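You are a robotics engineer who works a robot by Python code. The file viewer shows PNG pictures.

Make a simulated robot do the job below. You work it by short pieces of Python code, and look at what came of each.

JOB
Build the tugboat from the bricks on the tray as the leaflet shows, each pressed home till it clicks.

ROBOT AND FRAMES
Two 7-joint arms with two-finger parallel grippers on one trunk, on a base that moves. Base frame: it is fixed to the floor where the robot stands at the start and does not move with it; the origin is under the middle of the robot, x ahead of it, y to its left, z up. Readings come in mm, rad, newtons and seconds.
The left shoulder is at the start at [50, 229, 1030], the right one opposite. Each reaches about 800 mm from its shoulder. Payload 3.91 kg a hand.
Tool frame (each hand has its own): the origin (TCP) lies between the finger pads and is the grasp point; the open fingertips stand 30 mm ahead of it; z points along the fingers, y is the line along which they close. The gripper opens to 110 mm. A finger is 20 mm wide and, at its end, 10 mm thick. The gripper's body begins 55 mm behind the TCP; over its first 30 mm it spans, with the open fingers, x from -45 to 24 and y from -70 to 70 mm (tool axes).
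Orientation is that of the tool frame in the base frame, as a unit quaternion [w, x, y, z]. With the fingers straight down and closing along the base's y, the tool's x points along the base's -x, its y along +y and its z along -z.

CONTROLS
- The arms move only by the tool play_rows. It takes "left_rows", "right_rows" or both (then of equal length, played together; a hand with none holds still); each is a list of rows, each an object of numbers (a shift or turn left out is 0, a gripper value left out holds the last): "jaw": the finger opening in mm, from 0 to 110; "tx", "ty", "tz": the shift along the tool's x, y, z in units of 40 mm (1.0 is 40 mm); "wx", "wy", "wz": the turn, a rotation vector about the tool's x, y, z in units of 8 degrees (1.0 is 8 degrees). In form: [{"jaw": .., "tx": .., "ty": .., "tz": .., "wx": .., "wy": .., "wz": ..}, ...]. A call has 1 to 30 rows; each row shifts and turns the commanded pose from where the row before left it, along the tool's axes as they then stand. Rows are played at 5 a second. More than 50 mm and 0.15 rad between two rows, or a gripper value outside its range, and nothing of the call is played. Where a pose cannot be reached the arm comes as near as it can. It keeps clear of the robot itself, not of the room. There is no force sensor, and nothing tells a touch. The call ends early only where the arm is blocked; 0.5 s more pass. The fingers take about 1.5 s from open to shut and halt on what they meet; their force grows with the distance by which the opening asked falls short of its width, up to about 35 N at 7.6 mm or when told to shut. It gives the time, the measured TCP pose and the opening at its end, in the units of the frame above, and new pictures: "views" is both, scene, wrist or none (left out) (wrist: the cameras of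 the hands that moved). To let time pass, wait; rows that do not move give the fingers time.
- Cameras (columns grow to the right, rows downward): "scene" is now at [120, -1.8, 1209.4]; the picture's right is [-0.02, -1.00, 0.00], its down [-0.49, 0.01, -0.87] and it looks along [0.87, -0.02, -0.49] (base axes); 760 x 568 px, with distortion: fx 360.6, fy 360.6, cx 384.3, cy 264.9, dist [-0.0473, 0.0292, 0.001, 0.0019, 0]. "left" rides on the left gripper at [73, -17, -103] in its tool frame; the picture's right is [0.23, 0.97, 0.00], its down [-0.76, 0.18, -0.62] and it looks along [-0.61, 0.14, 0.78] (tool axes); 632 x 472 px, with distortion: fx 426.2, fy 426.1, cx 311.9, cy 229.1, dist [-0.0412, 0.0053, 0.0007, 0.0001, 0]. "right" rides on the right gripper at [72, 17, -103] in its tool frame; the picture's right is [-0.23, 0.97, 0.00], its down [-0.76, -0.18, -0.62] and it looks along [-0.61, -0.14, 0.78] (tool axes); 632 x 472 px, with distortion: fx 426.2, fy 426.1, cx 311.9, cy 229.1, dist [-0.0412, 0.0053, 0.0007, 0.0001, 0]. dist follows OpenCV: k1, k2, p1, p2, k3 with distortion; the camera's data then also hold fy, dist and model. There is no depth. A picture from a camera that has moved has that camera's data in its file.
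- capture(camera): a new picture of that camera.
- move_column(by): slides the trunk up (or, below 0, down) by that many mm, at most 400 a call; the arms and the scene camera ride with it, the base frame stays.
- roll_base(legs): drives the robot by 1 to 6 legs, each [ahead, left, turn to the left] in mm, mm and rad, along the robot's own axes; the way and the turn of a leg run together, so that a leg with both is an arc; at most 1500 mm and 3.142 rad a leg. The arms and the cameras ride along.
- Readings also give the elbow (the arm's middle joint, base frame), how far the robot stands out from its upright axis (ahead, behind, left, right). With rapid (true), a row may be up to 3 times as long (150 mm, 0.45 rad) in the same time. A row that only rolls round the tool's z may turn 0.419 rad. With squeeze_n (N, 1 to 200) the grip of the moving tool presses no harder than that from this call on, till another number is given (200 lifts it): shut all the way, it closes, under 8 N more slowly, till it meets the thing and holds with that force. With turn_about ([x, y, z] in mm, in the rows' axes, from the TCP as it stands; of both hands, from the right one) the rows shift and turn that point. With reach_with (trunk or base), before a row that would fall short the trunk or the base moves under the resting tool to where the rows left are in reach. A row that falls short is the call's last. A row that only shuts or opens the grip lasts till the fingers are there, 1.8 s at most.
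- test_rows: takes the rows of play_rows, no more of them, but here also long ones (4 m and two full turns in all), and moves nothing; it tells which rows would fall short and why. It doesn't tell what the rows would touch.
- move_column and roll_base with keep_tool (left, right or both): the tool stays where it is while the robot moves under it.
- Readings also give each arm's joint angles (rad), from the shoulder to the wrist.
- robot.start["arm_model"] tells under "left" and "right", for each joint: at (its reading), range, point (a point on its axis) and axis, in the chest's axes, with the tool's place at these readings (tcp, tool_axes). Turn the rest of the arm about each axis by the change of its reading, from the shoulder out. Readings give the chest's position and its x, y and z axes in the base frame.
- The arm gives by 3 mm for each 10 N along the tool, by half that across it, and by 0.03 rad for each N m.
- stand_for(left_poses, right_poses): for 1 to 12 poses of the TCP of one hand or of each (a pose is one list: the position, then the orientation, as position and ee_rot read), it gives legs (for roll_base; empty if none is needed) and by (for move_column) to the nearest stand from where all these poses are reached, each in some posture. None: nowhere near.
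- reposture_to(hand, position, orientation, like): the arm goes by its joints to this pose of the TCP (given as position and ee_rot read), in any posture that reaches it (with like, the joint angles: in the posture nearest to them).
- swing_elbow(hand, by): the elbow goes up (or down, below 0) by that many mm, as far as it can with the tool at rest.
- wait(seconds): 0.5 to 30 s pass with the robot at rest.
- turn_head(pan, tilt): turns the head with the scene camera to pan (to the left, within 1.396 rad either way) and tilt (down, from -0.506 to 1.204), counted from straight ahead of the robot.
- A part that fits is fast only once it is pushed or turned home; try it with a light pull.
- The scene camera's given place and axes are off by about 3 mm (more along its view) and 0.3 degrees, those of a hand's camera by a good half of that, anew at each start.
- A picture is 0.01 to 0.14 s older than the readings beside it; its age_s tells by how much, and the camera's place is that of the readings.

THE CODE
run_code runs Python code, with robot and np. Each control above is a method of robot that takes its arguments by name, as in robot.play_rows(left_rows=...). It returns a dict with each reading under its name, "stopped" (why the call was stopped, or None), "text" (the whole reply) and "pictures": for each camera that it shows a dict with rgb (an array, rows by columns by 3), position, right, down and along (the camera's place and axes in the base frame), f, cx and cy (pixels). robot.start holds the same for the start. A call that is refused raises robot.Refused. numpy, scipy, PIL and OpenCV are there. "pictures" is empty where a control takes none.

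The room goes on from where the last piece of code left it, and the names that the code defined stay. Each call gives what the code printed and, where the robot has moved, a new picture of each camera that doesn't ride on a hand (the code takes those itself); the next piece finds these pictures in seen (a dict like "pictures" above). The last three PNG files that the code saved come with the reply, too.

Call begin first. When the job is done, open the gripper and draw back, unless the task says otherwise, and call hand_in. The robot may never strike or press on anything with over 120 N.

Request:
begin()

```text
The code runs in /workdir/runs/start0.
t: 0.0
left_position: [388.4, 146.7, 1113.4]
left_ee_rot: [-0.001, -0.001, 1.0, -0.001]
left_width: 110.1
left_joint angles: [2.098, 0.611, -1.365, 1.649, -1.056, 2.011, -1.937]
left_elbow: [273.3, 391.6, 1165.6]
right_position: [333.0, -112.9, 1062.5]
right_ee_rot: [0.0, 0.0, 1.0, 0.0]
right_width: 109.8
right_joint angles: [1.868, 0.565, -1.131, 1.934, -1.08, 2.011, -1.604]
right_elbow: [306.9, -380.5, 1117.6]
trunk travel left (down, up): [-250.0, 253.0]
robot x, y, heading: [0.0, 2.4, -0.003]
stands out: [435.0, 295.0, 458.0, 448.0]
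chest position: [-0.4, -0.9, 1031.0]
chest axes: [[1.0, 0.0, 0.0], [0.0, 1.0, 0.0], [0.0, 0.0, 1.0]]
head pan, tilt: [-0.019, 0.508]
at 0 s; pictures: scene
```

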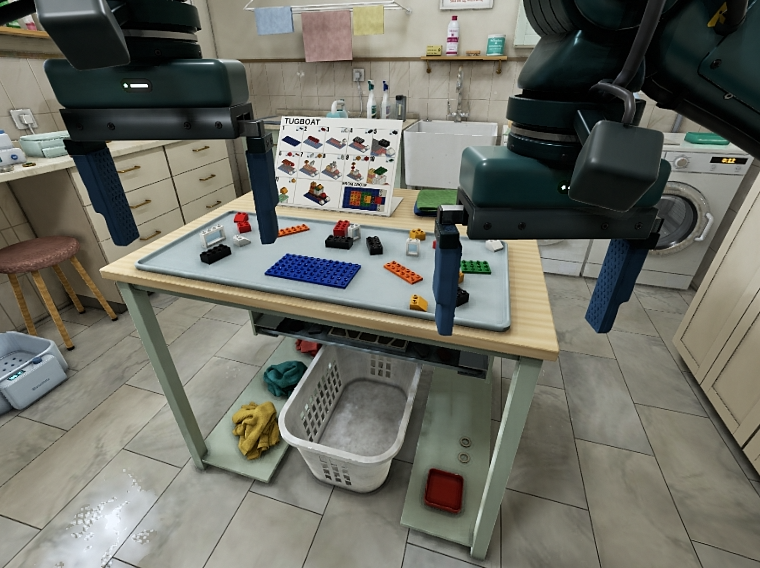

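```python
import json, os
from PIL import Image
s=robot.start
for k,v in s.items():
    if k!='pictures': print(k, v)
print(s['pictures'].keys())
for k,v in s['pictures']['scene'].items():
    if k!='rgb': print(k,v)
for c in ['left','right']:
    r=robot.capture(camera=c)
    p=r['pictures'][c]
    print({k:v for k,v in p.items() if k!='rgb'})
    Image.fromarray(p['rgb']).save(c+'.png')
print(os.getcwd(), os.listdir('.'))
```

```text
stopped None
text t: 0.0
left_position: [388.4, 146.7, 1113.4]
left_ee_rot: [-0.001, -0.001, 1.0, -0.001]
left_width: 110.1
left_joint angles: [2.098, 0.611, -1.365, 1.649, -1.056, 2.011, -1.937]
left_elbow: [273.3, 391.6, 1165.6]
right_position: [333.0, -112.9, 1062.5]
right_ee_rot: [0.0, 0.0, 1.0, 0.0]
right_width: 109.8
right_joint angles: [1.868, 0.565, -1.131, 1.934, -1.08, 2.011, -1.604]
right_elbow: [306.9, -380.5, 1117.6]
trunk travel left (down, up): [-250.0, 253.0]
robot x, y, heading: [0.0, 2.4, -0.003]
stands out: [435.0, 295.0, 458.0, 448.0]
chest position: [-0.4, -0.9, 1031.0]
chest axes: [[1.0, 0.0, 0.0], [0.0, 1.0, 0.0], [0.0, 0.0, 1.0]]
head pan, tilt: [-0.019, 0.508]
t 0.0
left_position [388.4, 146.7, 1113.4]
left_ee_rot [-0.001, -0.001, 1.0, -0.001]
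left_width 110.1
left_joint angles [2.098, 0.611, -1.365, 1.649, -1.056, 2.011, -1.937]
left_elbow [273.3, 391.6, 1165.6]
right_position [333.0, -112.9, 1062.5]
right_ee_rot [0.0, 0.0, 1.0, 0.0]
right_width 109.8
right_joint angles [1.868, 0.565, -1.131, 1.934, -1.08, 2.011, -1.604]
right_elbow [306.9, -380.5, 1117.6]
trunk travel left (down, up) [-250.0, 253.0]
robot x, y, heading [0.0, 2.4, -0.003]
stands out [435.0, 295.0, 458.0, 448.0]
chest position [-0.4, -0.9, 1031.0]
chest axes [[1.0, 0.0, 0.0], [0.0, 1.0, 0.0], [0.0, 0.0, 1.0]]
head pan, tilt [-0.019, 0.508]
arm_model {'left': {'at': [2.09789, 0.61104, -1.36485, 1.64916, -1.05523, 2.00992, -1.93801], 'range': [[-1.15192, 2.96706], [-0.40143, 2.56563], [-2.56563, 2.56563], [0.03491, 2.51327], [-2.86234, 2.86234], [-2.00713, 2.00713], [-3.00197, 3.00197]], 'point': [[50.0, 164.6, 0.0], [50.0, 229.0, 0.0], [115.8, 282.4, 38.3], [277.1, 390.8, 136.9], [323.1, 320.0, 186.7], [389.6, 147.8, 273.5], [389.6, 147.8, 218.5]], 'axis': [[0.0, -1.0, 0.0], [-0.503, 0.0, 0.8643], [-0.7079, -0.5737, -0.412], [0.5938, -0.1676, -0.7869], [-0.3259, 0.8441, -0.4257], [0.9328, 0.3605, 0.0007], [-0.0009, 0.0003, 1.0]], 'slides': [False, False, False, False, False, False, False], 'tcp': [389.7, 147.7, 83.5], 'tool_axes': [[-1.0, -0.0015, -0.0009], [-0.0015, 1.0, -0.0003], [0.0009, -0.0003, -1.0]]}, 'right': {'at': [1.86768, 0.56601, -1.13132, 1.93417, -1.08071, 2.00992, -1.60431], 'range': [[-1.15192, 2.96706], [-0.40143, 2.56563], [-2.56563, 2.56563], [0.03491, 2.51327], [-2.86234, 2.86234], [-2.00713, 2.00713], [-3.00197, 3.00197]], 'point': [[50.0, -164.6, 0.0], [50.0, -229.0, 0.0], [125.1, -278.9, 23.0], [307.0, -380.0, 87.5], [327.4, -297.7, 136.9], [333.7, -113.2, 223.6], [333.7, -113.2, 168.6]], 'axis': [[0.0, -1.0, 0.0], [0.2925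, 0.0, -0.9563], [0.8071, -0.5363, 0.2469], [-0.4829, -0.3592, 0.7986], [0.0306, 0.9045, 0.4253], [-0.9994, 0.0337, 0.0003], [-0.0003, 0.0002, -1.0]], 'slides': [False, False, False, False, False, False, False], 'tcp': [333.6, -113.2, 33.6], 'tool_axes': [[-1.0, 0.0003, 0.0003], [0.0003, 1.0, 0.0002], [-0.0003, 0.0002, -1.0]]}}
dict_keys(['scene', 'right', 'left'])
position [ 120.    -1.8 1209.4]
right [-0.0197 -0.9998  0.    ]
down [-0.486   0.0096 -0.8739]
along [ 0.8738 -0.0172 -0.4861]
f 360.6
cx 384.3
cy 264.9
fy 360.6
dist [-0.0473  0.0292  0.001   0.0019  0.    ]
model radial
age_s 0.042
{'position': array([ 317.5,  130.9, 1217.4]), 'right': array([-0.2274,  0.9738, -0.0018]), 'down': array([0.7611, 0.1789, 0.6235]), 'along': array([ 0.6075,  0.1405, -0.7819]), 'f': 426.2, 'cx': 311.9, 'cy': 229.1, 'fy': 426.1, 'dist': array([-0.0412,  0.0053,  0.0007,  0.0001,  0.    ]), 'model': 'radial', 'age_s': 0.023}
{'position': array([ 261.9,  -96.7, 1167.6]), 'right': array([0.2265, 0.974 , 0.0012]), 'down': array([ 0.7609, -0.1777,  0.624 ]), 'along': array([ 0.6079, -0.1404, -0.7815]), 'f': 426.2, 'cx': 311.9, 'cy': 229.1, 'fy': 426.1, 'dist': array([-0.0412,  0.0053,  0.0007,  0.0001,  0.    ]), 'model': 'radial', 'age_s': 0.04}
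/workdir/runs/start0 ['now.json', '.link', '.new', '.mark', '.shown', 'printed.txt', 'left.png', 'pics', 'right.png']
at 0 s; pictures: left.png, right.png
```

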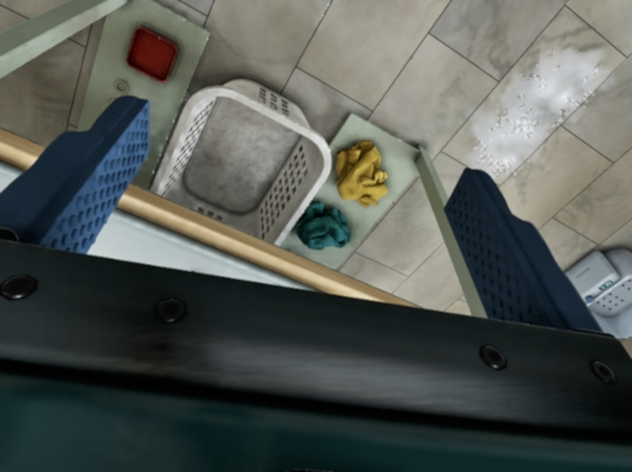

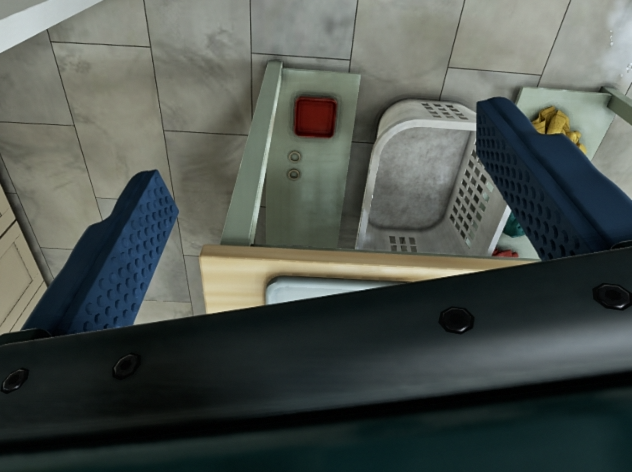

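```python
import cv2
from scipy.spatial.transform import Rotation as Rot
def q2R(q): return Rot.from_quat([q[1],q[2],q[3],q[0]]).as_matrix()
def R2q(R):
    q=Rot.from_matrix(R).as_quat(); return [float(q[3]),float(q[0]),float(q[1]),float(q[2])]
def Kmat(p): return np.array([[p['f'],0,p['cx']],[0,p['fy'],p['cy']],[0,0,1.]])
def Rcam(p):
    M=np.stack([p['right'],p['down'],p['along']],1).astype(float)
    U,S,Vt=np.linalg.svd(M); return U@Vt
def ray(p,uv):
    uv=np.array(uv,float).reshape(-1,1,2)
    n=cv2.undistortPointsIter(uv,Kmat(p),np.array(p['dist'],float),None,None,(3,50,1e-9)).reshape(-1,2)
    d=np.c_[n,np.ones(len(n))]@Rcam(p).T
    return d/np.linalg.norm(d,axis=1,keepdims=True)
def onz(p,uv,z):
    d=ray(p,uv); o=np.array(p['position'],float)
    t=(z-o[2])/d[:,2]
    return o+d*t[:,None]
def proj(p,P):
    P=np.array(P,float).reshape(-1,3)
    c=(P-np.array(p['position']))@Rcam(p)
    x=c[:,0]/c[:,2]; y=c[:,1]/c[:,2]
    k1,k2,p1,p2,k3=p['dist']; r2=x*x+y*y
    f=1+k1*r2+k2*r2*r2+k3*r2**3
    xd=x*f+2*p1*x*y+p2*(r2+2*x*x); yd=y*f+p1*(r2+2*y*y)+2*p2*x*y
    return np.c_[xd*p['f']+p['cx'],yd*p['fy']+p['cy']]
def tri(obs):
    A=np.zeros((3,3));b=np.zeros(3)
    for p,uv in obs:
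        d=ray(p,uv)[0];M=np.eye(3)-np.outer(d,d);A+=M;b+=M@np.array(p['position'])
    X=np.linalg.solve(A,b)
    return X,[np.round(proj(p,X)[0]-uv,1) for p,uv in obs]
def crop(p,box,sc,name,grid=0):
    im=p['rgb'] if isinstance(p,dict) else p
    x0,y0,x1,y1=box
    c=cv2.resize(np.ascontiguousarray(im[y0:y1,x0:x1]),None,fx=sc,fy=sc,interpolation=cv2.INTER_CUBIC)
    if grid:
        for x in range((x0//grid+1)*grid,x1,grid):
            X=int((x-x0+.5)*sc); cv2.line(c,(X,0),(X,8),(255,255,0),1); cv2.putText(c,str(x),(X-12,20),0,0.4,(255,255,0),1)
        for y in range((y0//grid+1)*grid,y1,grid):
            Y=int((y-y0+.5)*sc); cv2.line(c,(0,Y),(8,Y),(255,255,0),1); cv2.putText(c,str(y),(10,Y+4),0,0.4,(255,255,0),1)
    Image.fromarray(c).save(name); return c
S0=s['pictures']['scene']
crop(S0,(260,105,420,225),7,'a.png')
crop(S0,(90,190,570,370),3,'b.png',20)
R0=robot.capture(camera='right')['pictures']['right']
print(tri([(S0,(558,351)),(R0,(201,247))]))
print(os.listdir('pics'))
```

```text
(array([ 513.89110488, -268.3210763 ,  841.2975768 ]), [array([1.7, 0.5]), array([2.3, 0.5])])
['001_scene.png', '002_left.png', '004_right.png', '004_right.json', '000_scene.png', '000_left.json', '003_right.png', '000_left.png', '000_scene.json', '000_right.png', '002_left.json', '003_right.json', '001_scene.json', '000_right.json']
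at 0 s; pictures: a.png, b.png
```

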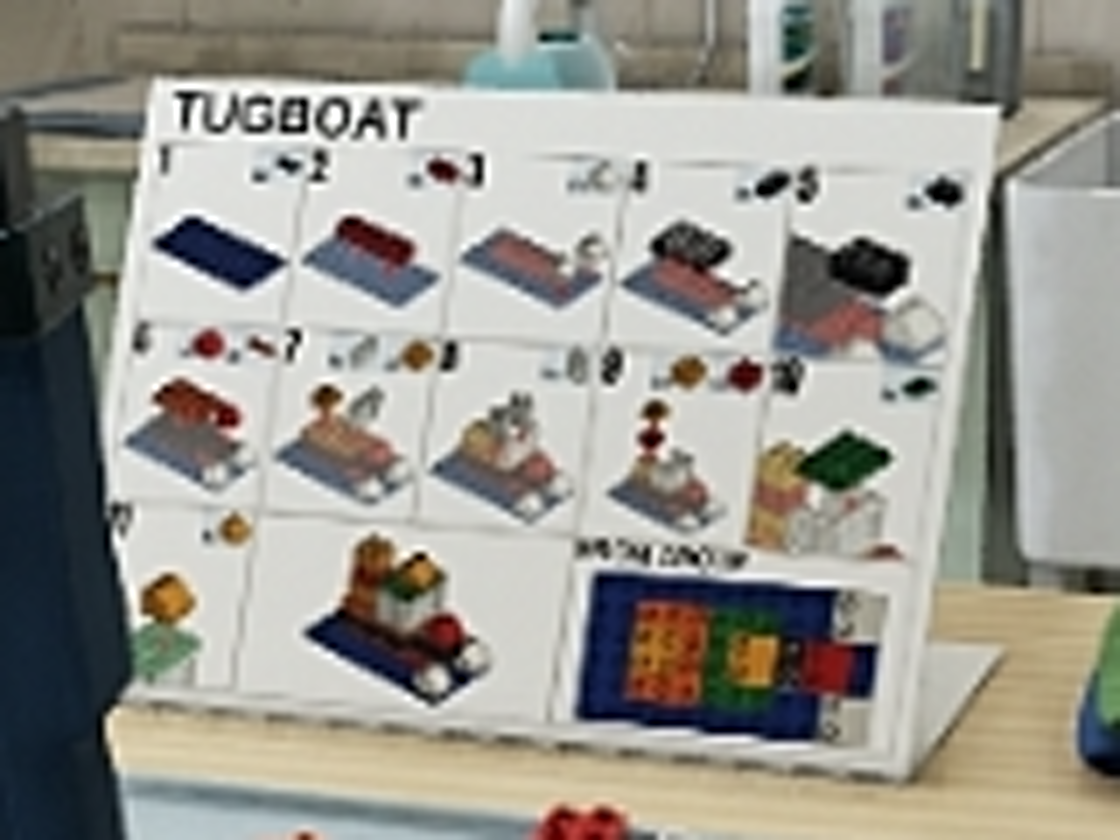

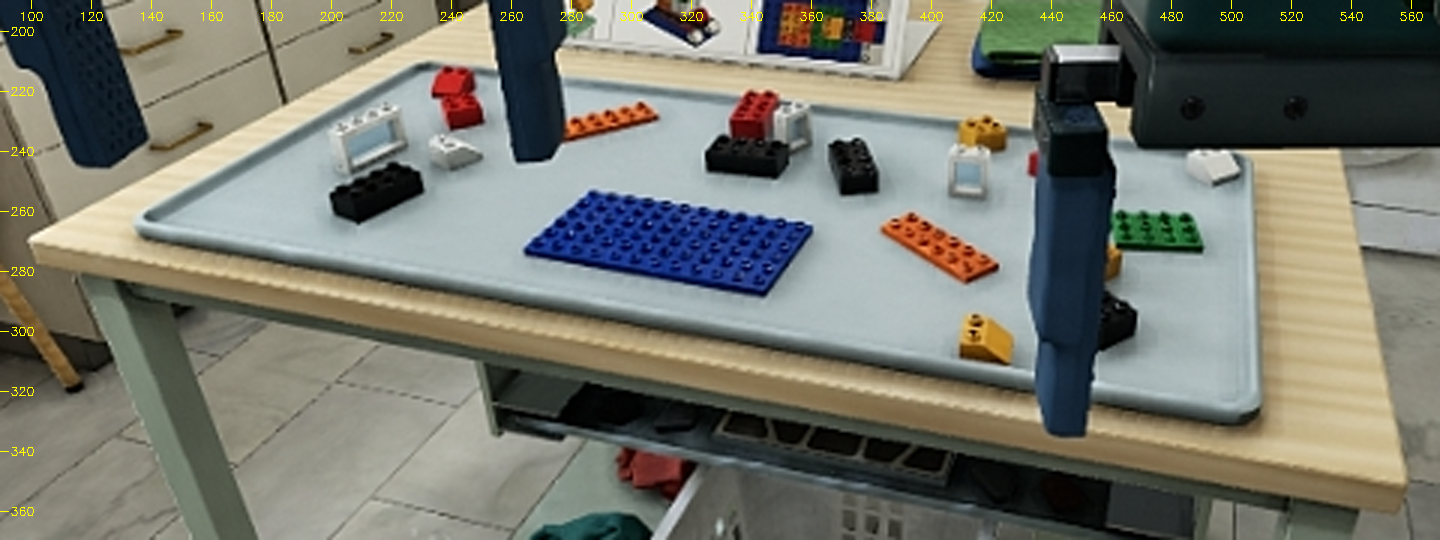

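```python
for n,uv in dict(tFL=(100,271),tFR=(558,351),trayFL=(136,267),trayFR=(508,329),trayBL=(232,211),trayBR=(506,241),b1=(265,274),b2=(344,287),b3=(360,266),b4=(287,254),leafR=(389,216),leafL=(277,205)).items():
    print(n,onz(S0,uv,843).round(0))
print(open('now.json').read()[:500])
```

```text
tFL [[765. 576. 843.]]
tFR [[ 513. -265.  843.]]
trayFL [[781. 510. 843.]]
trayFR [[ 565. -207.  843.]]
trayBL [[1109.  421.  843.]]
trayBR [[ 890. -307.  843.]]
b1 [[746. 226. 843.]]
b2 [[694.  63. 843.]]
b3 [[775.  36. 843.]]
b4 [[833. 200. 843.]]
leafR [[1057.  -33.  843.]]
leafL [[1156.  301.  843.]]
{"scene": "pics/001_scene"}
at 0 s; pictures: none, as the robot has not moved
```

```python
r=robot.turn_head(pan=0.0,tilt=1.2)
S1=r['pictures']['scene']
print(r['text'])
print(onz(S0,(360,491),0), onz(S0,(480,558),0), onz(S0,(200,468),0), onz(S0,(265,483),30))
```

```text
t: 1.5
left_position: [388.4, 146.7, 1113.4]
left_ee_rot: [-0.001, -0.001, 1.0, -0.001]
left_width: 110.1
left_joint angles: [2.098, 0.611, -1.365, 1.649, -1.056, 2.011, -1.937]
left_elbow: [273.3, 391.6, 1165.6]
right_position: [333.0, -112.9, 1062.5]
right_ee_rot: [0.0, 0.0, 1.0, 0.0]
right_width: 109.8
right_joint angles: [1.868, 0.565, -1.131, 1.934, -1.08, 2.011, -1.604]
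right_elbow: [306.9, -380.5, 1117.6]
trunk travel left (down, up): [-250.0, 253.0]
robot x, y, heading: [0.0, 2.4, -0.003]
stands out: [435.0, 295.0, 458.0, 448.0]
chest position: [-0.4, -0.9, 1031.0]
chest axes: [[1.0, 0.0, 0.0], [0.0, 1.0, 0.0], [0.0, 0.0, 1.0]]
head pan, tilt: [0.0, 1.199]
[[777.979224    65.52734134   0.        ]] [[ 587.93043457 -279.81556464    0.        ]] [[861.67952261 623.26679276   0.        ]] [[790.8341333  373.90842003  30.        ]]
at 1 s; pictures: scene
```

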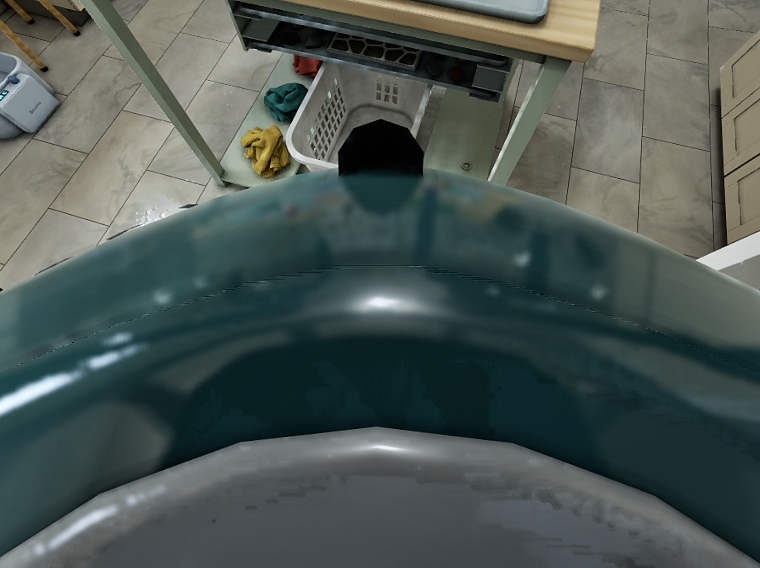

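```python
r=robot.turn_head(pan=0.0,tilt=0.65)
r=robot.roll_base(legs=[[0,0,-0.288],[0,344,0],[170,0,0]])
print(r['text'])
S2=r['pictures']['scene']
```

```text
t: 8.7
left_position: [673.5, 316.6, 1113.7]
left_ee_rot: [-0.001, 0.142, 0.99, 0.0]
left_width: 110.1
left_joint angles: [2.098, 0.611, -1.365, 1.649, -1.056, 2.011, -1.937]
left_elbow: [632.8, 582.4, 1166.5]
right_position: [545.4, 82.3, 1063.3]
right_ee_rot: [0.0, 0.143, 0.99, 0.0]
right_width: 109.8
right_joint angles: [1.868, 0.565, -1.131, 1.934, -1.08, 2.011, -1.604]
right_elbow: [442.6, -168.1, 1113.8]
trunk travel left (down, up): [-250.0, 253.0]
robot x, y, heading: [257.4, 286.3, -0.289]
stands out: [435.0, 295.0, 457.0, 448.0]
chest position: [257.7, 285.6, 1030.5]
chest axes: [[0.9589, -0.2837, -0.0003], [0.2837, 0.9589, 0.0], [0.0003, -0.0001, 1.0]]
head pan, tilt: [0.0, 0.651]
at 9 s; pictures: scene
```

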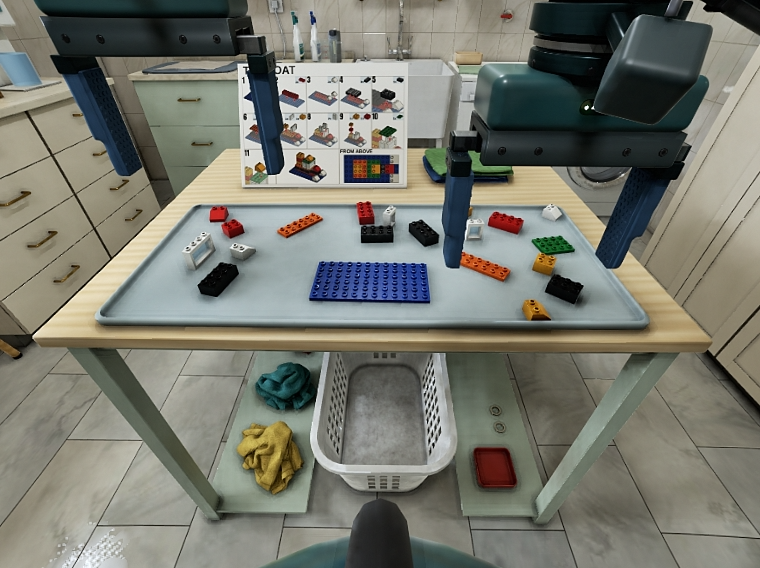

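```python
HEAD=-0.289
RW=Rot.from_euler('z',HEAD).as_matrix(); OW=np.array([257.4,286.3,0.])
def toW(p): return (np.array(p,float)-OW)@RW
def fromW(p): return RW@np.array(p,float)+OW
def picW(p):
    q=dict(p)
    q['position']=toW(p['position'])
    for k in ('right','down','along'): q[k]=RW.T@np.array(p[k],float)
    return q
ST={}
def upd(r):
    for h in ('left','right'):
        if h+'_position' in r:
            ST[h]=(toW(r[h+'_position']),RW.T@q2R(r[h+'_ee_rot']))
            ST[h+'_w']=r[h+'_width']; ST[h+'_j']=r[h+'_joint angles']
    ST['r']=r
    return r
upd(r)
S0w,S2w=picW(S0),picW(S2)
crop(S2,(220,50,430,200),6,'a.png',20)
crop(S2,(160,190,620,330),3,'b.png',20)
for n,a,b in [('tFL',(100,271),(33,335)),('tFR',(558,351),(711,338)),('b1',(265,274),(309,300)),('b2',(344,287),(430,302)),('b3',(360,266),(427,264)),('b4',(287,254),(319,262)),('lBR',(389,216),(407,188)),('lTR',(402,120),(407,62)),('lTL',(282,116),(238,62))]:
    X,e=tri([(S0w,np.array(a)),(S2w,np.array(b))]); print(n,X.round(1),e)
print(ST['left'],ST['right'])
```

```text
tFL [477.4 537.7 785.8] [array([ 1. , -0.5]), array([-1.5,  1.1])]
tFR [ 464.3 -475.1  796. ] [array([ 0.6, -1.5]), array([-0.5,  1.7])]
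b1 [536.3 119.7 807.6] [array([-0.1,  0.2]), array([ 0.1, -0.3])]
b2 [527.3 -70.6 812. ] [array([-0. ,  0.1]), array([ 0. , -0.1])]
b3 [620.9 -74.  813. ] [array([ 0.3, -0.6]), array([-0.2,  0.9])]
b4 [633.2 117.9 809.7] [array([ 0., -0.]), array([-0. ,  0.1])]
lBR [945.7 -55.2 806.8] [array([-0. ,  0.2]), array([ 0. , -0.2])]
lTR [1104.8  -53.  1064.4] [array([ 0. , -0.3]), array([-0. ,  0.4])]
lTL [1099.9  358.4 1066.9] [array([-0. , -0.5]), array([0.1, 0.7])]
(array([ 390.20874864,  147.62937543, 1113.7       ]), array([[-9.99989741e-01, -4.07493876e-03, -1.97830211e-03],
       [-4.07436893e-03,  9.99991657e-01, -2.91988088e-04],
       [ 1.97947544e-03, -2.83924760e-04, -9.99998001e-01]])) (array([ 334.19519542, -113.46176164, 1063.3       ]), array([[-0.9999978 , -0.00209547,  0.        ],
       [-0.00209547,  0.9999978 ,  0.        ],
       [ 0.        ,  0.        , -1.        ]]))
at 9 s; pictures: a.png, b.png
```

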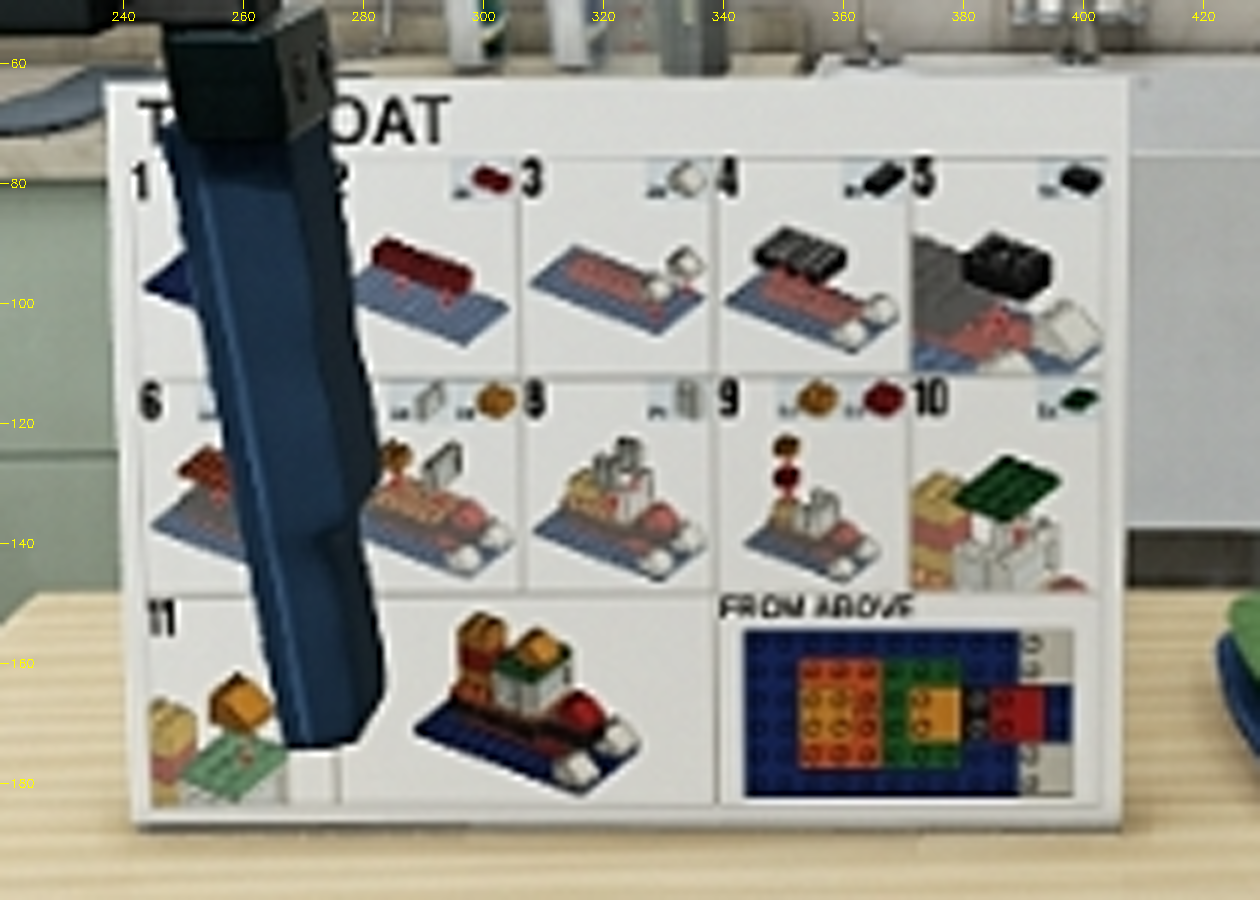

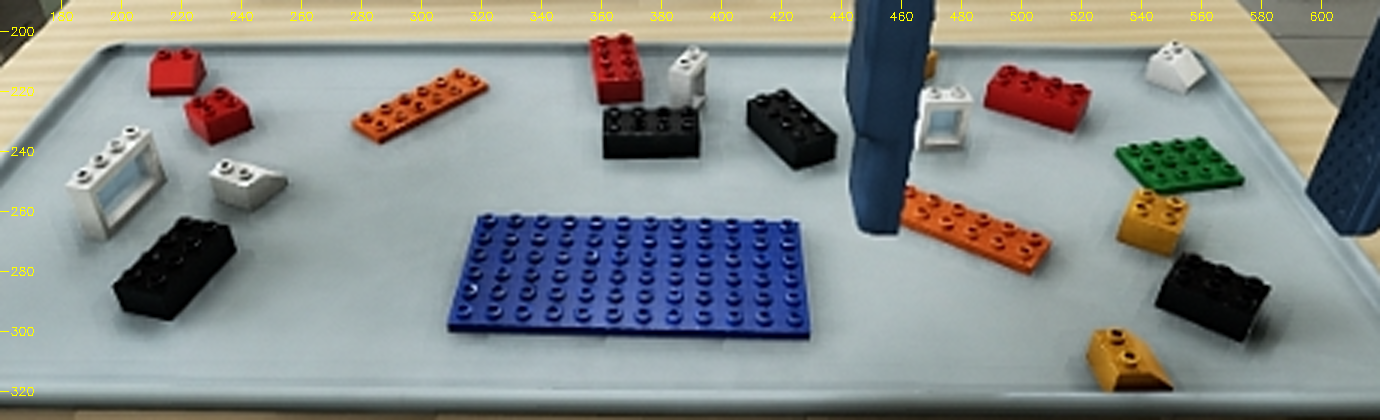

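```python
CMD={h:(ST[h][0].copy(),ST[h][1].copy()) for h in ('left','right')}
RD=np.array([[-1.,0,0],[0,1,0],[0,0,-1]])
def Rdown(yaw=0.,tilt=0.):
    # yaw (deg) about work z; tilt (deg): fingers lean away from the camera side
    return Rot.from_euler('z',yaw,degrees=True).as_matrix()@Rot.from_euler('y',-tilt,degrees=True).as_matrix()@RD
def mkrows(p0,R0,p1,R1,step=40.,astep=0.13,jaw=None,n=None):
    rv=Rot.from_matrix(R0.T@R1).as_rotvec()
    if n is None: n=max(1,int(np.ceil(np.linalg.norm(p1-p0)/step-1e-9)),int(np.ceil(np.linalg.norm(rv)/astep-1e-9)))
    rows=[];R=R0.copy();d=(p1-p0)/n;w=rv/n;dR=Rot.from_rotvec(w).as_matrix()
    for i in range(n):
        t=R.T@d/40.;ww=np.degrees(w)/8
        row=dict(tx=float(t[0]),ty=float(t[1]),tz=float(t[2]),wx=float(ww[0]),wy=float(ww[1]),wz=float(ww[2]))
        if jaw is not None: row['jaw']=float(jaw)
        rows.append(row);R=R@dR
    return rows
def show(h):
    p,R=ST[h];pc,Rc=CMD[h]
    e=Rot.from_matrix(R@Rc.T).as_rotvec()
    print(h,'p',p.round(1),'err',(p-pc).round(1),'rerr(deg)',np.degrees(e).round(2),'w',ST[h+'_w'],'j',np.round(ST[h+'_j'],2),'t',ST['r']['t'])
def test(h,p,R,frm=None):
    p0,R0=frm or CMD[h]
    rows=mkrows(p0,R0,np.array(p,float),R,step=60,astep=0.25)
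    return robot.test_rows(**{h+'_rows':rows})['text']
def go(h,p=None,R=None,jaw=None,step=40.,astep=0.13,quiet=False,**kw):
    p0,R0=CMD[h]
    p=p0.copy() if p is None else np.array(p,float); R=R0.copy() if R is None else R
    rows=mkrows(p0,R0,p,R,step,astep,jaw)
    for i in range(0,len(rows),30):
        r=upd(robot.play_rows(**{h+'_rows':rows[i:i+30]},**kw))
        if r['stopped']:
            print('STOPPED',r['stopped']); CMD[h]=(ST[h][0].copy(),ST[h][1].copy()); show(h); return False
    CMD[h]=(p.copy(),R.copy())
    if not quiet: show(h)
    return True
def cap(c,name=None):
    r=robot.capture(camera=c); p=picW(r['pictures'][c])
    if c in ST: p['tcp']=(ST[c][0].copy(),ST[c][1].copy())
    if name: Image.fromarray(p['rgb']).save(name)
    return p
print(test('left',[230,330,1000],RD))
print(test('right',[230,-330,1000],RD))
```

```text
left hand would fall short: row 5 (row 5: joint 6 at its end (1 is at the shoulder); short by 6.0 mm and 0.0 rad; another posture of the arm reaches the last pose; with reach_with the robot looks for a place from which the rows are in reach)
every row is in reach
at 9 s; pictures: scene
```

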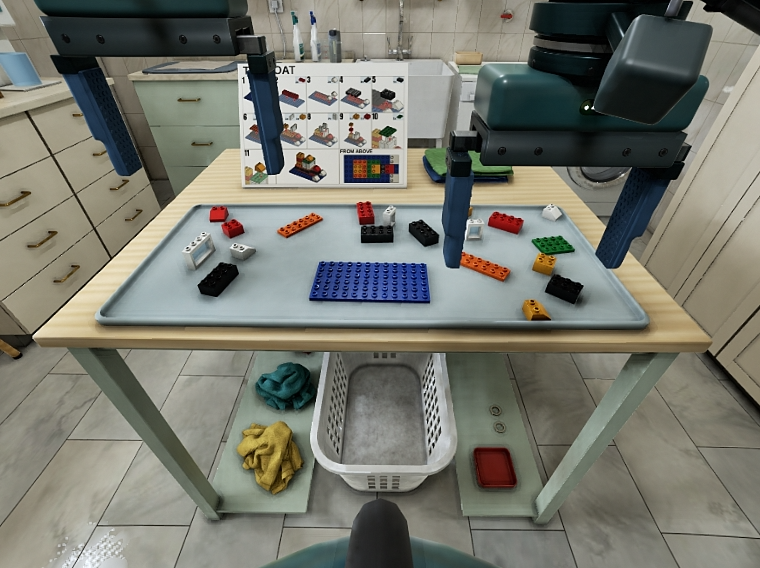

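```python
print(test('left',[270,330,960],RD))
go('left',[270,330,960],RD)
go('right',[270,-330,960],RD)
print(ST['r']['text'])
```

```text
every row is in reach
left p [269.3 328.  961.2] err [-0.7 -2.   1.2] rerr(deg) [-0.11 -0.02  0.12] w 110.1 j [ 2.1   1.53 -1.6   2.36 -1.18  1.9  -2.24] t 10.5
right p [ 271.2 -331.5  962.6] err [ 1.2 -1.5  2.6] rerr(deg) [ 0.24 -0.08  0.23] w 109.8 j [ 1.86  1.53 -1.34  2.36 -1.18  1.92 -2.25] t 12.3
t: 12.3
left_position: [609.3, 524.0, 961.4]
left_ee_rot: [-0.001, 0.142, 0.99, -0.001]
left_width: 110.1
left_joint angles: [2.103, 1.525, -1.597, 2.36, -1.18, 1.901, -2.239]
left_elbow: [489.0, 779.2, 1047.2]
right_position: [422.9, -108.8, 962.6]
right_ee_rot: [0.001, 0.142, 0.99, 0.002]
right_width: 109.8
right_joint angles: [1.857, 1.532, -1.34, 2.358, -1.18, 1.916, -2.246]
right_elbow: [180.1, -251.8, 1043.5]
right joints allow a turn about the tool's z of: [5.236, -0.698]
trunk travel left (down, up): [-250.0, 253.0]
robot x, y, heading: [262.3, 282.8, -0.289]
stands out: [317.0, 295.0, 600.0, 601.0]
chest position: [258.9, 285.1, 1029.5]
chest axes: [[0.9589, -0.2837, -0.0002], [0.2837, 0.9589, -0.0002], [0.0003, 0.0002, 1.0]]
head pan, tilt: [0.0, 0.651]
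at 12 s; pictures: scene
```

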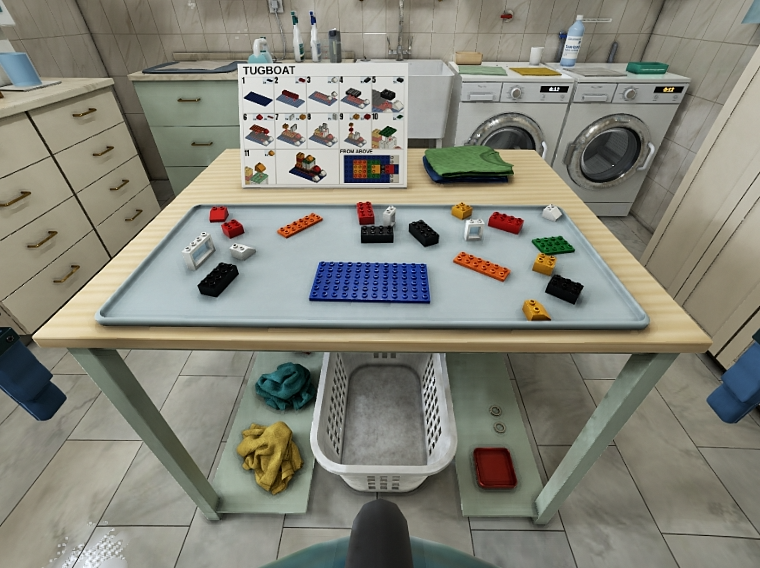

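```python
S3=picW(seen['scene'])
for z in (200,250,300,350,400):
    print(z,onz(S3,(380,475),z).round(0),onz(S0w,(335,458),z).round(0))
print(onz(S3,[(215,519),(545,523),(305,513),(462,515)],0).round(0))
crop(S3,(225,55,425,195),7,'a.png')
```

```text
200 [[524.  12. 200.]] [[531.  -3. 200.]]
250 [[504.  12. 250.]] [[502. -19. 250.]]
300 [[483.  11. 300.]] [[474. -34. 300.]]
350 [[463.  10. 350.]] [[445. -50. 350.]]
400 [[442.  10. 400.]] [[416. -65. 400.]]
[[ 483.  489.    0.]
 [ 478. -456.    0.]
 [ 500.  232.    0.]
 [ 497. -223.    0.]]
at 12 s; pictures: a.png
```

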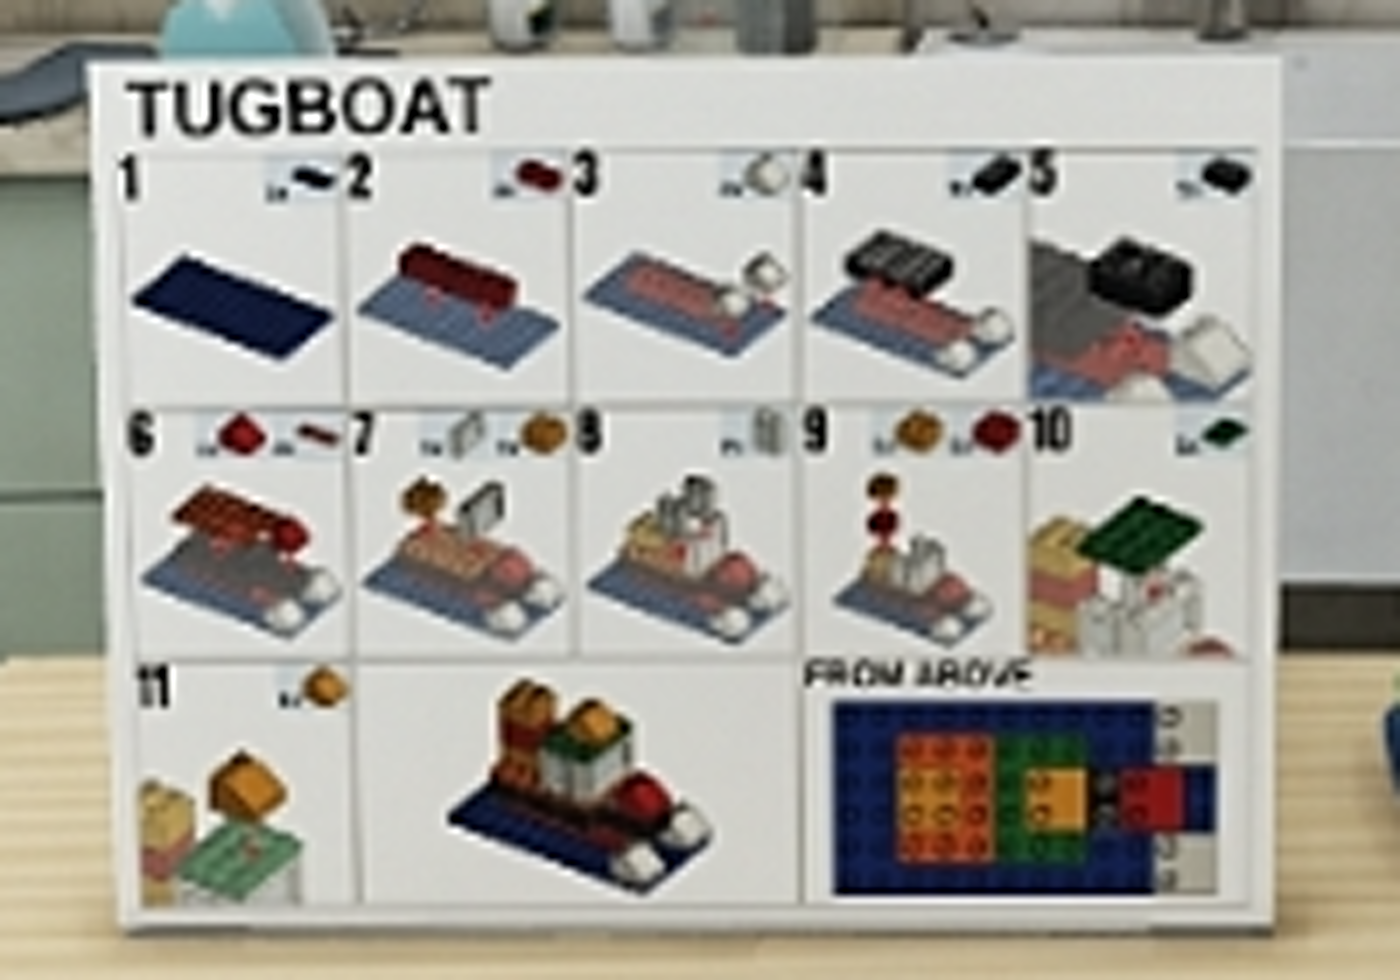

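```python
r=upd(robot.roll_base(legs=[[135,0,0]]))
print(r['stopped'], toW(r['chest position']), r['robot x, y, heading'])
for h in ('left','right'):
    CMD[h]=(ST[h][0].copy(),ST[h][1].copy()); show(h)
S4=picW(r['pictures']['scene'])
def Rlook(pitch,yaw=0):
    # fingers ahead, camera on top; pitch (deg) below the horizontal
    B=np.array([[0,0,1.],[0,-1,0],[1,0,0]])
    return Rot.from_euler('z',yaw,degrees=True).as_matrix()@Rot.from_euler('y',pitch,degrees=True).as_matrix()@B
print(np.linalg.det(Rlook(0)))
print(test('left',[600,250,1000],Rdown(0,40)))
print(test('left',[820,200,1000],Rdown(0,50),))
print(robot.stand_for(left_poses=[list(map(float,fromW([920,200,1000])))+R2q(RW@Rlook(10))]))
```

```text
None [1.33762437e+02 6.48358281e-01 1.02930000e+03] [384.7, 245.9, -0.291]
left p [402.9 327.9 961.8] err [0. 0. 0.] rerr(deg) [0. 0. 0.] w 110.1 j [ 2.1   1.52 -1.6   2.36 -1.18  1.9  -2.24] t 13.7
right p [ 403.1 -330.7  962.7] err [0. 0. 0.] rerr(deg) [0. 0. 0.] w 109.8 j [ 1.86  1.53 -1.34  2.36 -1.18  1.92 -2.24] t 13.7
1.0
every row is in reach
every row is in reach
{'stopped': None, 'text': 'legs: [[0.0, 0.0, -0.262]]\nby: 0.0', 'legs': [[0.0, 0.0, -0.262]], 'by': 0.0, 'pictures': {}}
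at 14 s; pictures: scene
```

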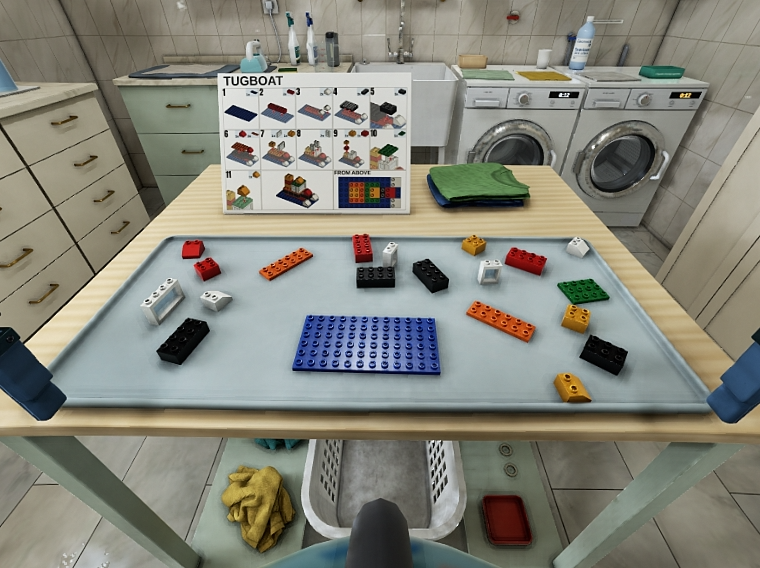

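```python
go('left',[600,250,1000],Rdown(0,40))
print(test('left',[880,200,1000],Rdown(-10,55)))
go('left',[850,200,1000],Rdown(-10,50))
L=cap('left')
crop(L['rgb'][::-1,::-1],(0,0,632,472),2,'a.png')
```

```text
left p [ 602.   248.6 1000.2] err [ 2.  -1.4  0.2] rerr(deg) [ 0.    0.16 -0.32] w 110.1 j [ 1.99  1.12 -1.62  2.17 -1.84  1.4  -2.06] t 15.4
every row is in reach
left p [ 849.9  200.1 1001.2] err [-0.1  0.1  1.2] rerr(deg) [0.31 0.1  0.18] w 110.1 j [ 1.77  0.56 -1.62  1.17 -1.86  0.92 -2.58] t 17.3
at 17 s; pictures: scene, a.png
```

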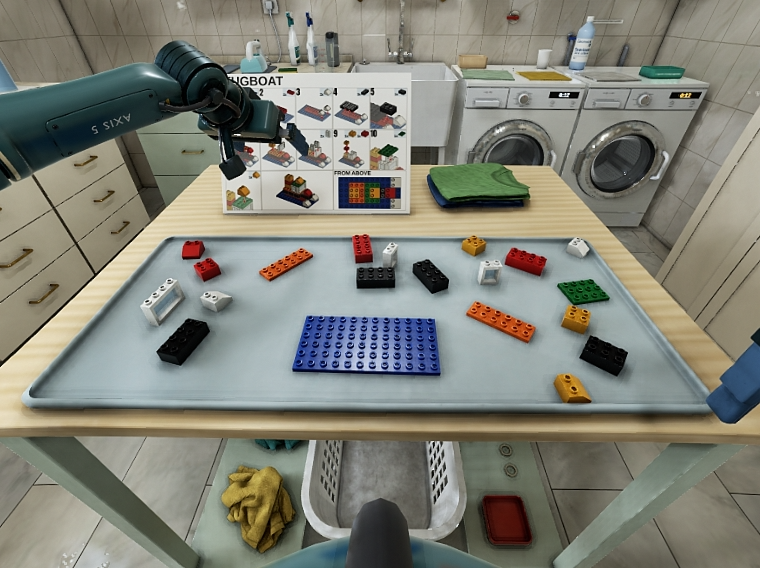

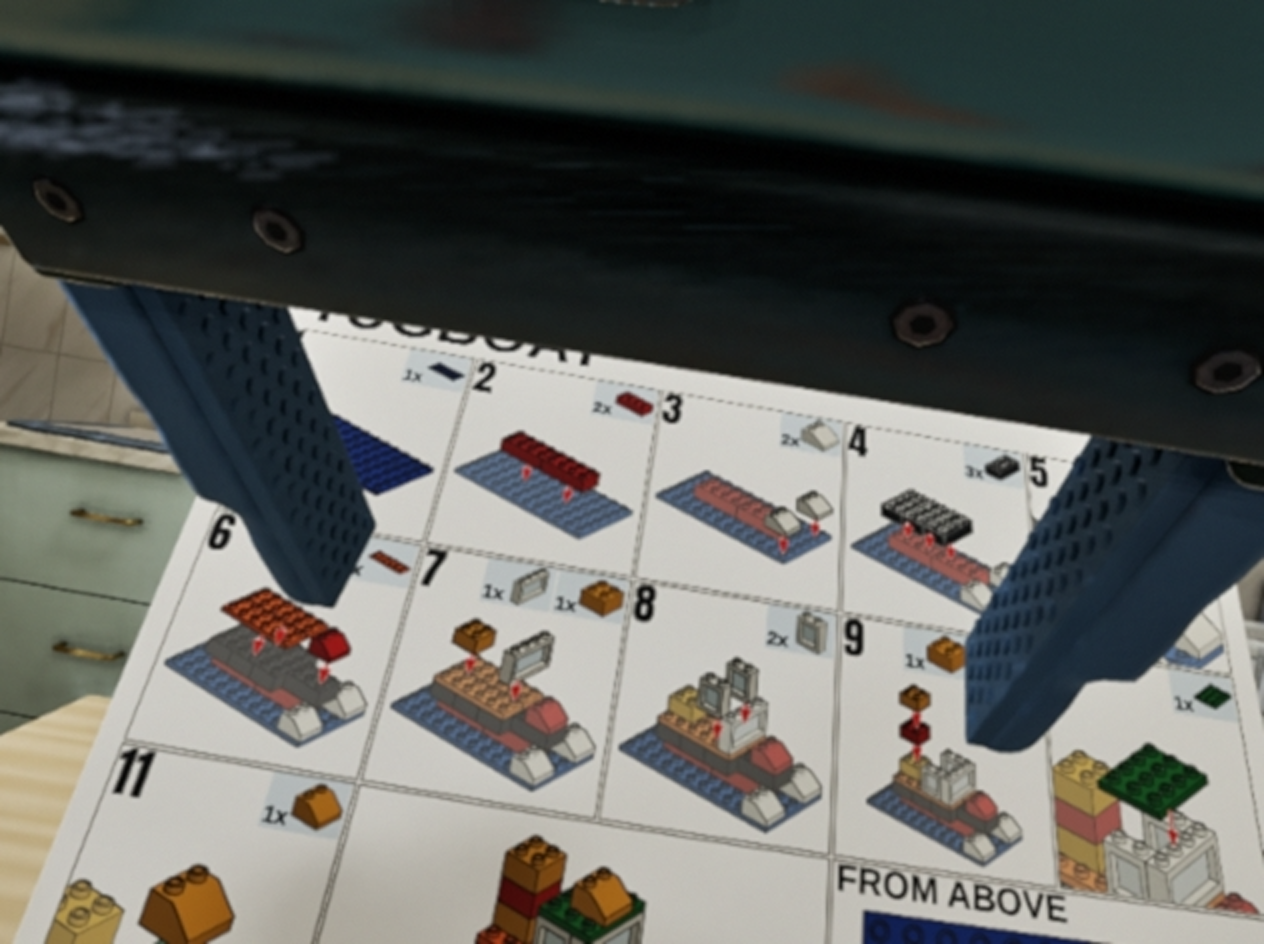

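```python
L0=L
def unflip(u,v): return np.array([631-(u/2-0.25),471-(v/2-0.25)])
crop(S4,(210,65,420,220),6,'b.png',10)
for n,a,b,c in [('lBR',(389,216),(407,188),(410,213)),('lTR',(402,120),(407,62),(412,72)),('lTL',(282,116),(238,62),(218,73))]:
    X,e=tri([(S0w,np.array(a)),(S2w,np.array(b)),(S4,np.array(c))]); print(n,X.round(1),e)
for p,R in [([930,250,1040],Rlook(5)),([930,100,1040],Rlook(5)),([900,250,1020],Rdown(0,60)),([930,250,1050],Rdown(0,70)),([940,250,1050],Rdown(0,80))]:
    print(p,test('left',p,R))
```

```text
lBR [948.6 -55.1 806.4] [array([ 0.1, -0.1]), array([-0.1, -0.6]), array([-0.1,  0.8])]
lTR [1097.   -54.7 1065.3] [array([-0. , -0.3]), array([0.8, 0.4]), array([-0.9, -0.1])]
lTL [1098.1  357.5 1066.7] [array([-0. , -0.4]), array([0.3, 0.9]), array([-0.2, -0.4])]
[930, 250, 1040] left hand would fall short: row 4, 5, 6, 7, 8, 9, 10, 11, 12, 13 (row 4: joint 7 at its end (1 is at the shoulder); short by 8.0 mm and 0.244 rad; another posture of the arm reaches the last pose; with reach_with the robot looks for a place from which the rows are in reach)
[930, 100, 1040] left hand would fall short: row 4, 5, 6, 7, 8, 9, 10, 11, 12, 13 (row 4: joint 7 at its end (1 is at the shoulder); short by 6.0 mm and 0.14 rad; another posture of the arm reaches the last pose; with reach_with the robot looks for a place from which the rows are in reach)
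[900, 250, 1020] every row is in reach
[930, 250, 1050] every row is in reach
[940, 250, 1050] every row is in reach
at 17 s; pictures: scene, b.png
```

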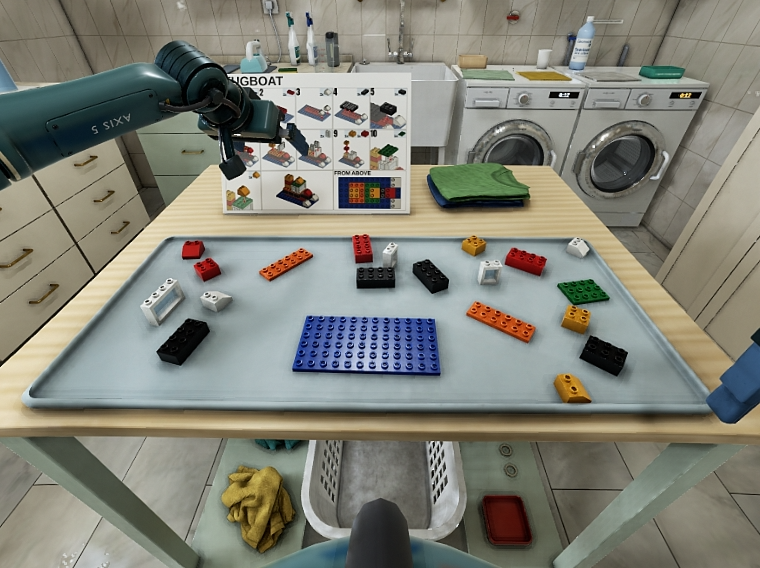

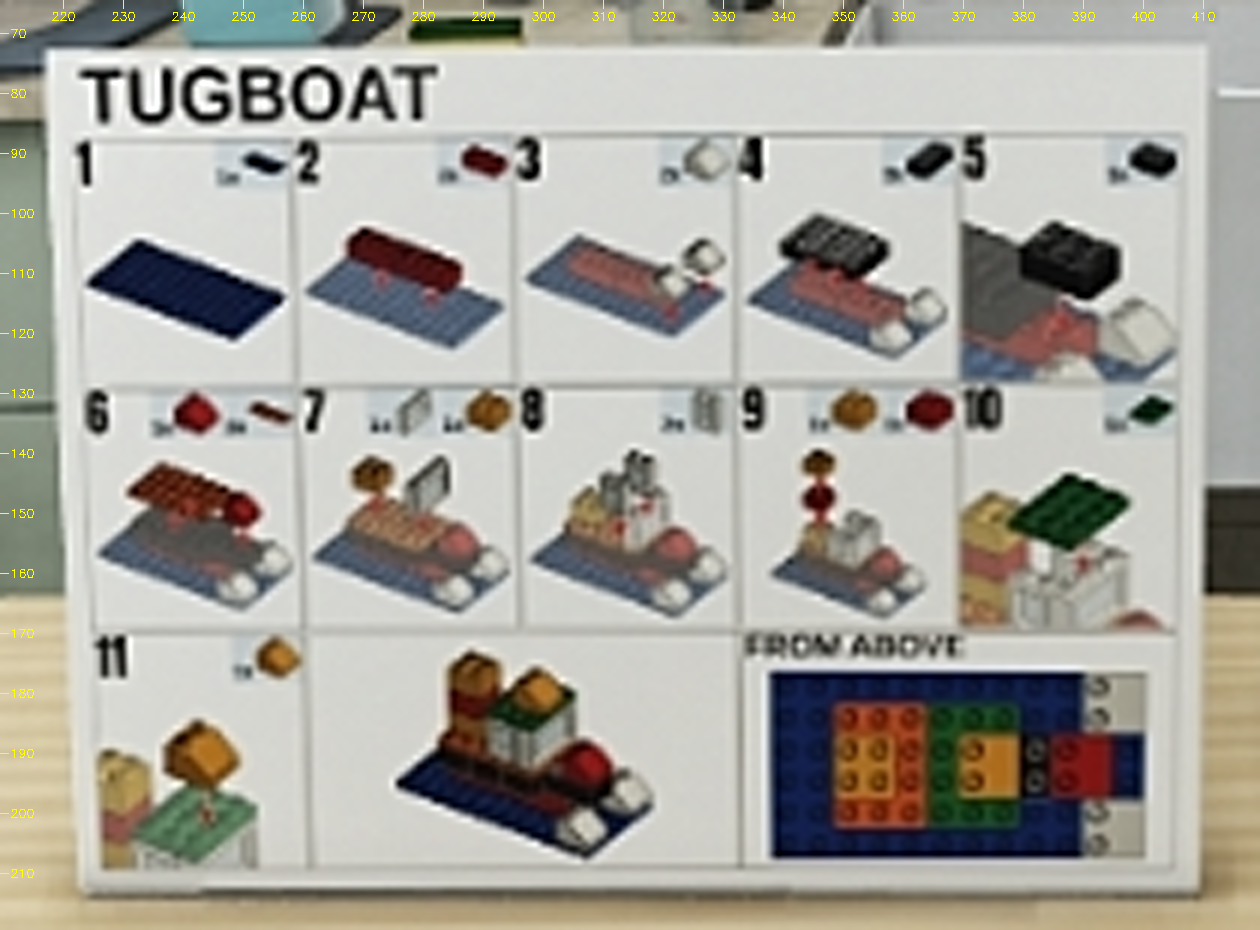

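```python
def rollz(R,deg): return R@Rot.from_euler('z',deg,degrees=True).as_matrix()
go('left',[830,220,1040],Rdown(0,75))
for d in (90,-90): print(d,test('left',[830,220,1040],rollz(CMD['left'][1],d)))
```

```text
left p [ 830.9  219.6 1041.4] err [ 0.9 -0.4  1.4] rerr(deg) [-0.    0.03 -0.26] w 110.1 j [ 1.73  0.73 -1.62  1.54 -2.61  0.86 -1.9 ] t 18.6
90 every row is in reach
-90 every row is in reach
at 19 s; pictures: scene
```

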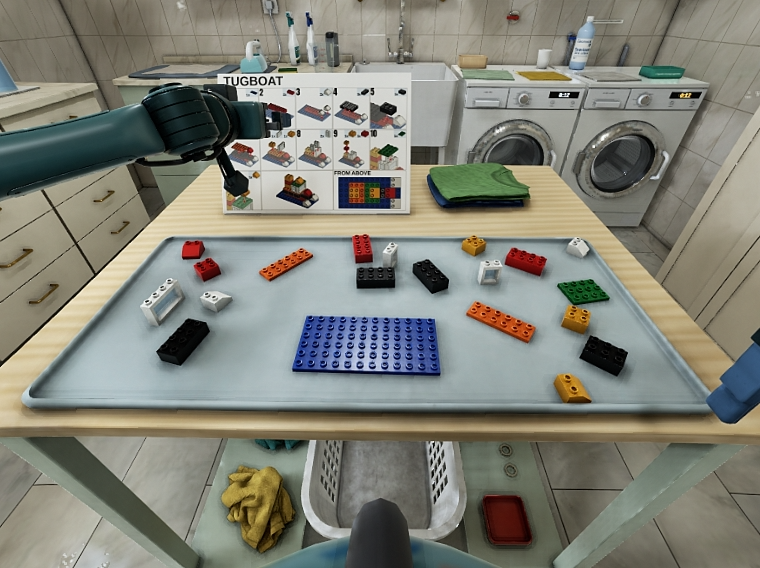

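```python
go('left',None,rollz(CMD['left'][1],-90))
go('left',None,rollz(CMD['left'][1],-89))
go('left',None,Rlook(10))
for p,R in [([960,250,1030],Rlook(5)),([980,250,1030],Rlook(0)),([950,100,1030],Rlook(5,-15)),([940,50,1010],Rlook(5,-20)),([930,50,940],Rlook(5,-20)),([940,250,950],Rlook(5))]:
    print(p,test('left',p,R))
```

```text
left p [ 830.5  220.  1041.1] err [0.5 0.  1.1] rerr(deg) [-0.08 -0.03  0.1 ] w 110.1 j [ 1.42  0.69 -1.14  1.54 -2.7   0.98 -0.61] t 21.6
left p [ 830.   219.1 1039.7] err [-0.  -0.9 -0.3] rerr(deg) [ 0.1   0.02 -0.06] w 110.1 j [ 1.12  0.49 -0.65  1.54 -2.84  1.1   0.6 ] t 24.6
left p [ 830.1  219.2 1039.2] err [ 0.1 -0.8 -0.8] rerr(deg) [ 0.24  0.2  -0.03] w 110.1 j [ 1.26  0.65 -0.96  1.57 -2.86  0.96  0.92] t 25.3
[960, 250, 1030] every row is in reach
[980, 250, 1030] left hand would fall short: row 2, 3 (row 2: joint 5 at its end (1 is at the shoulder); short by 43.0 mm and 0.052 rad; another posture of the arm reaches the last pose; with reach_with the robot looks for a place from which the rows are in reach)
[950, 100, 1030] every row is in reach
[940, 50, 1010] every row is in reach
[930, 50, 940] left hand would fall short: row 2, 3, 4 (row 2: joint 5 at its end (1 is at the shoulder); short by 53.0 mm and 0.087 rad; another posture of the arm reaches the last pose; with reach_with the robot looks for a place from which the rows are in reach)
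[940, 250, 950] left hand would fall short: row 1, 2, 3 (row 1: joint 5 at its end (1 is at the shoulder); short by 8.0 mm and 0.017 rad; another posture of the arm reaches the last pose; with reach_with the robot looks for a place from which the rows are in reach)
at 25 s; pictures: scene
```

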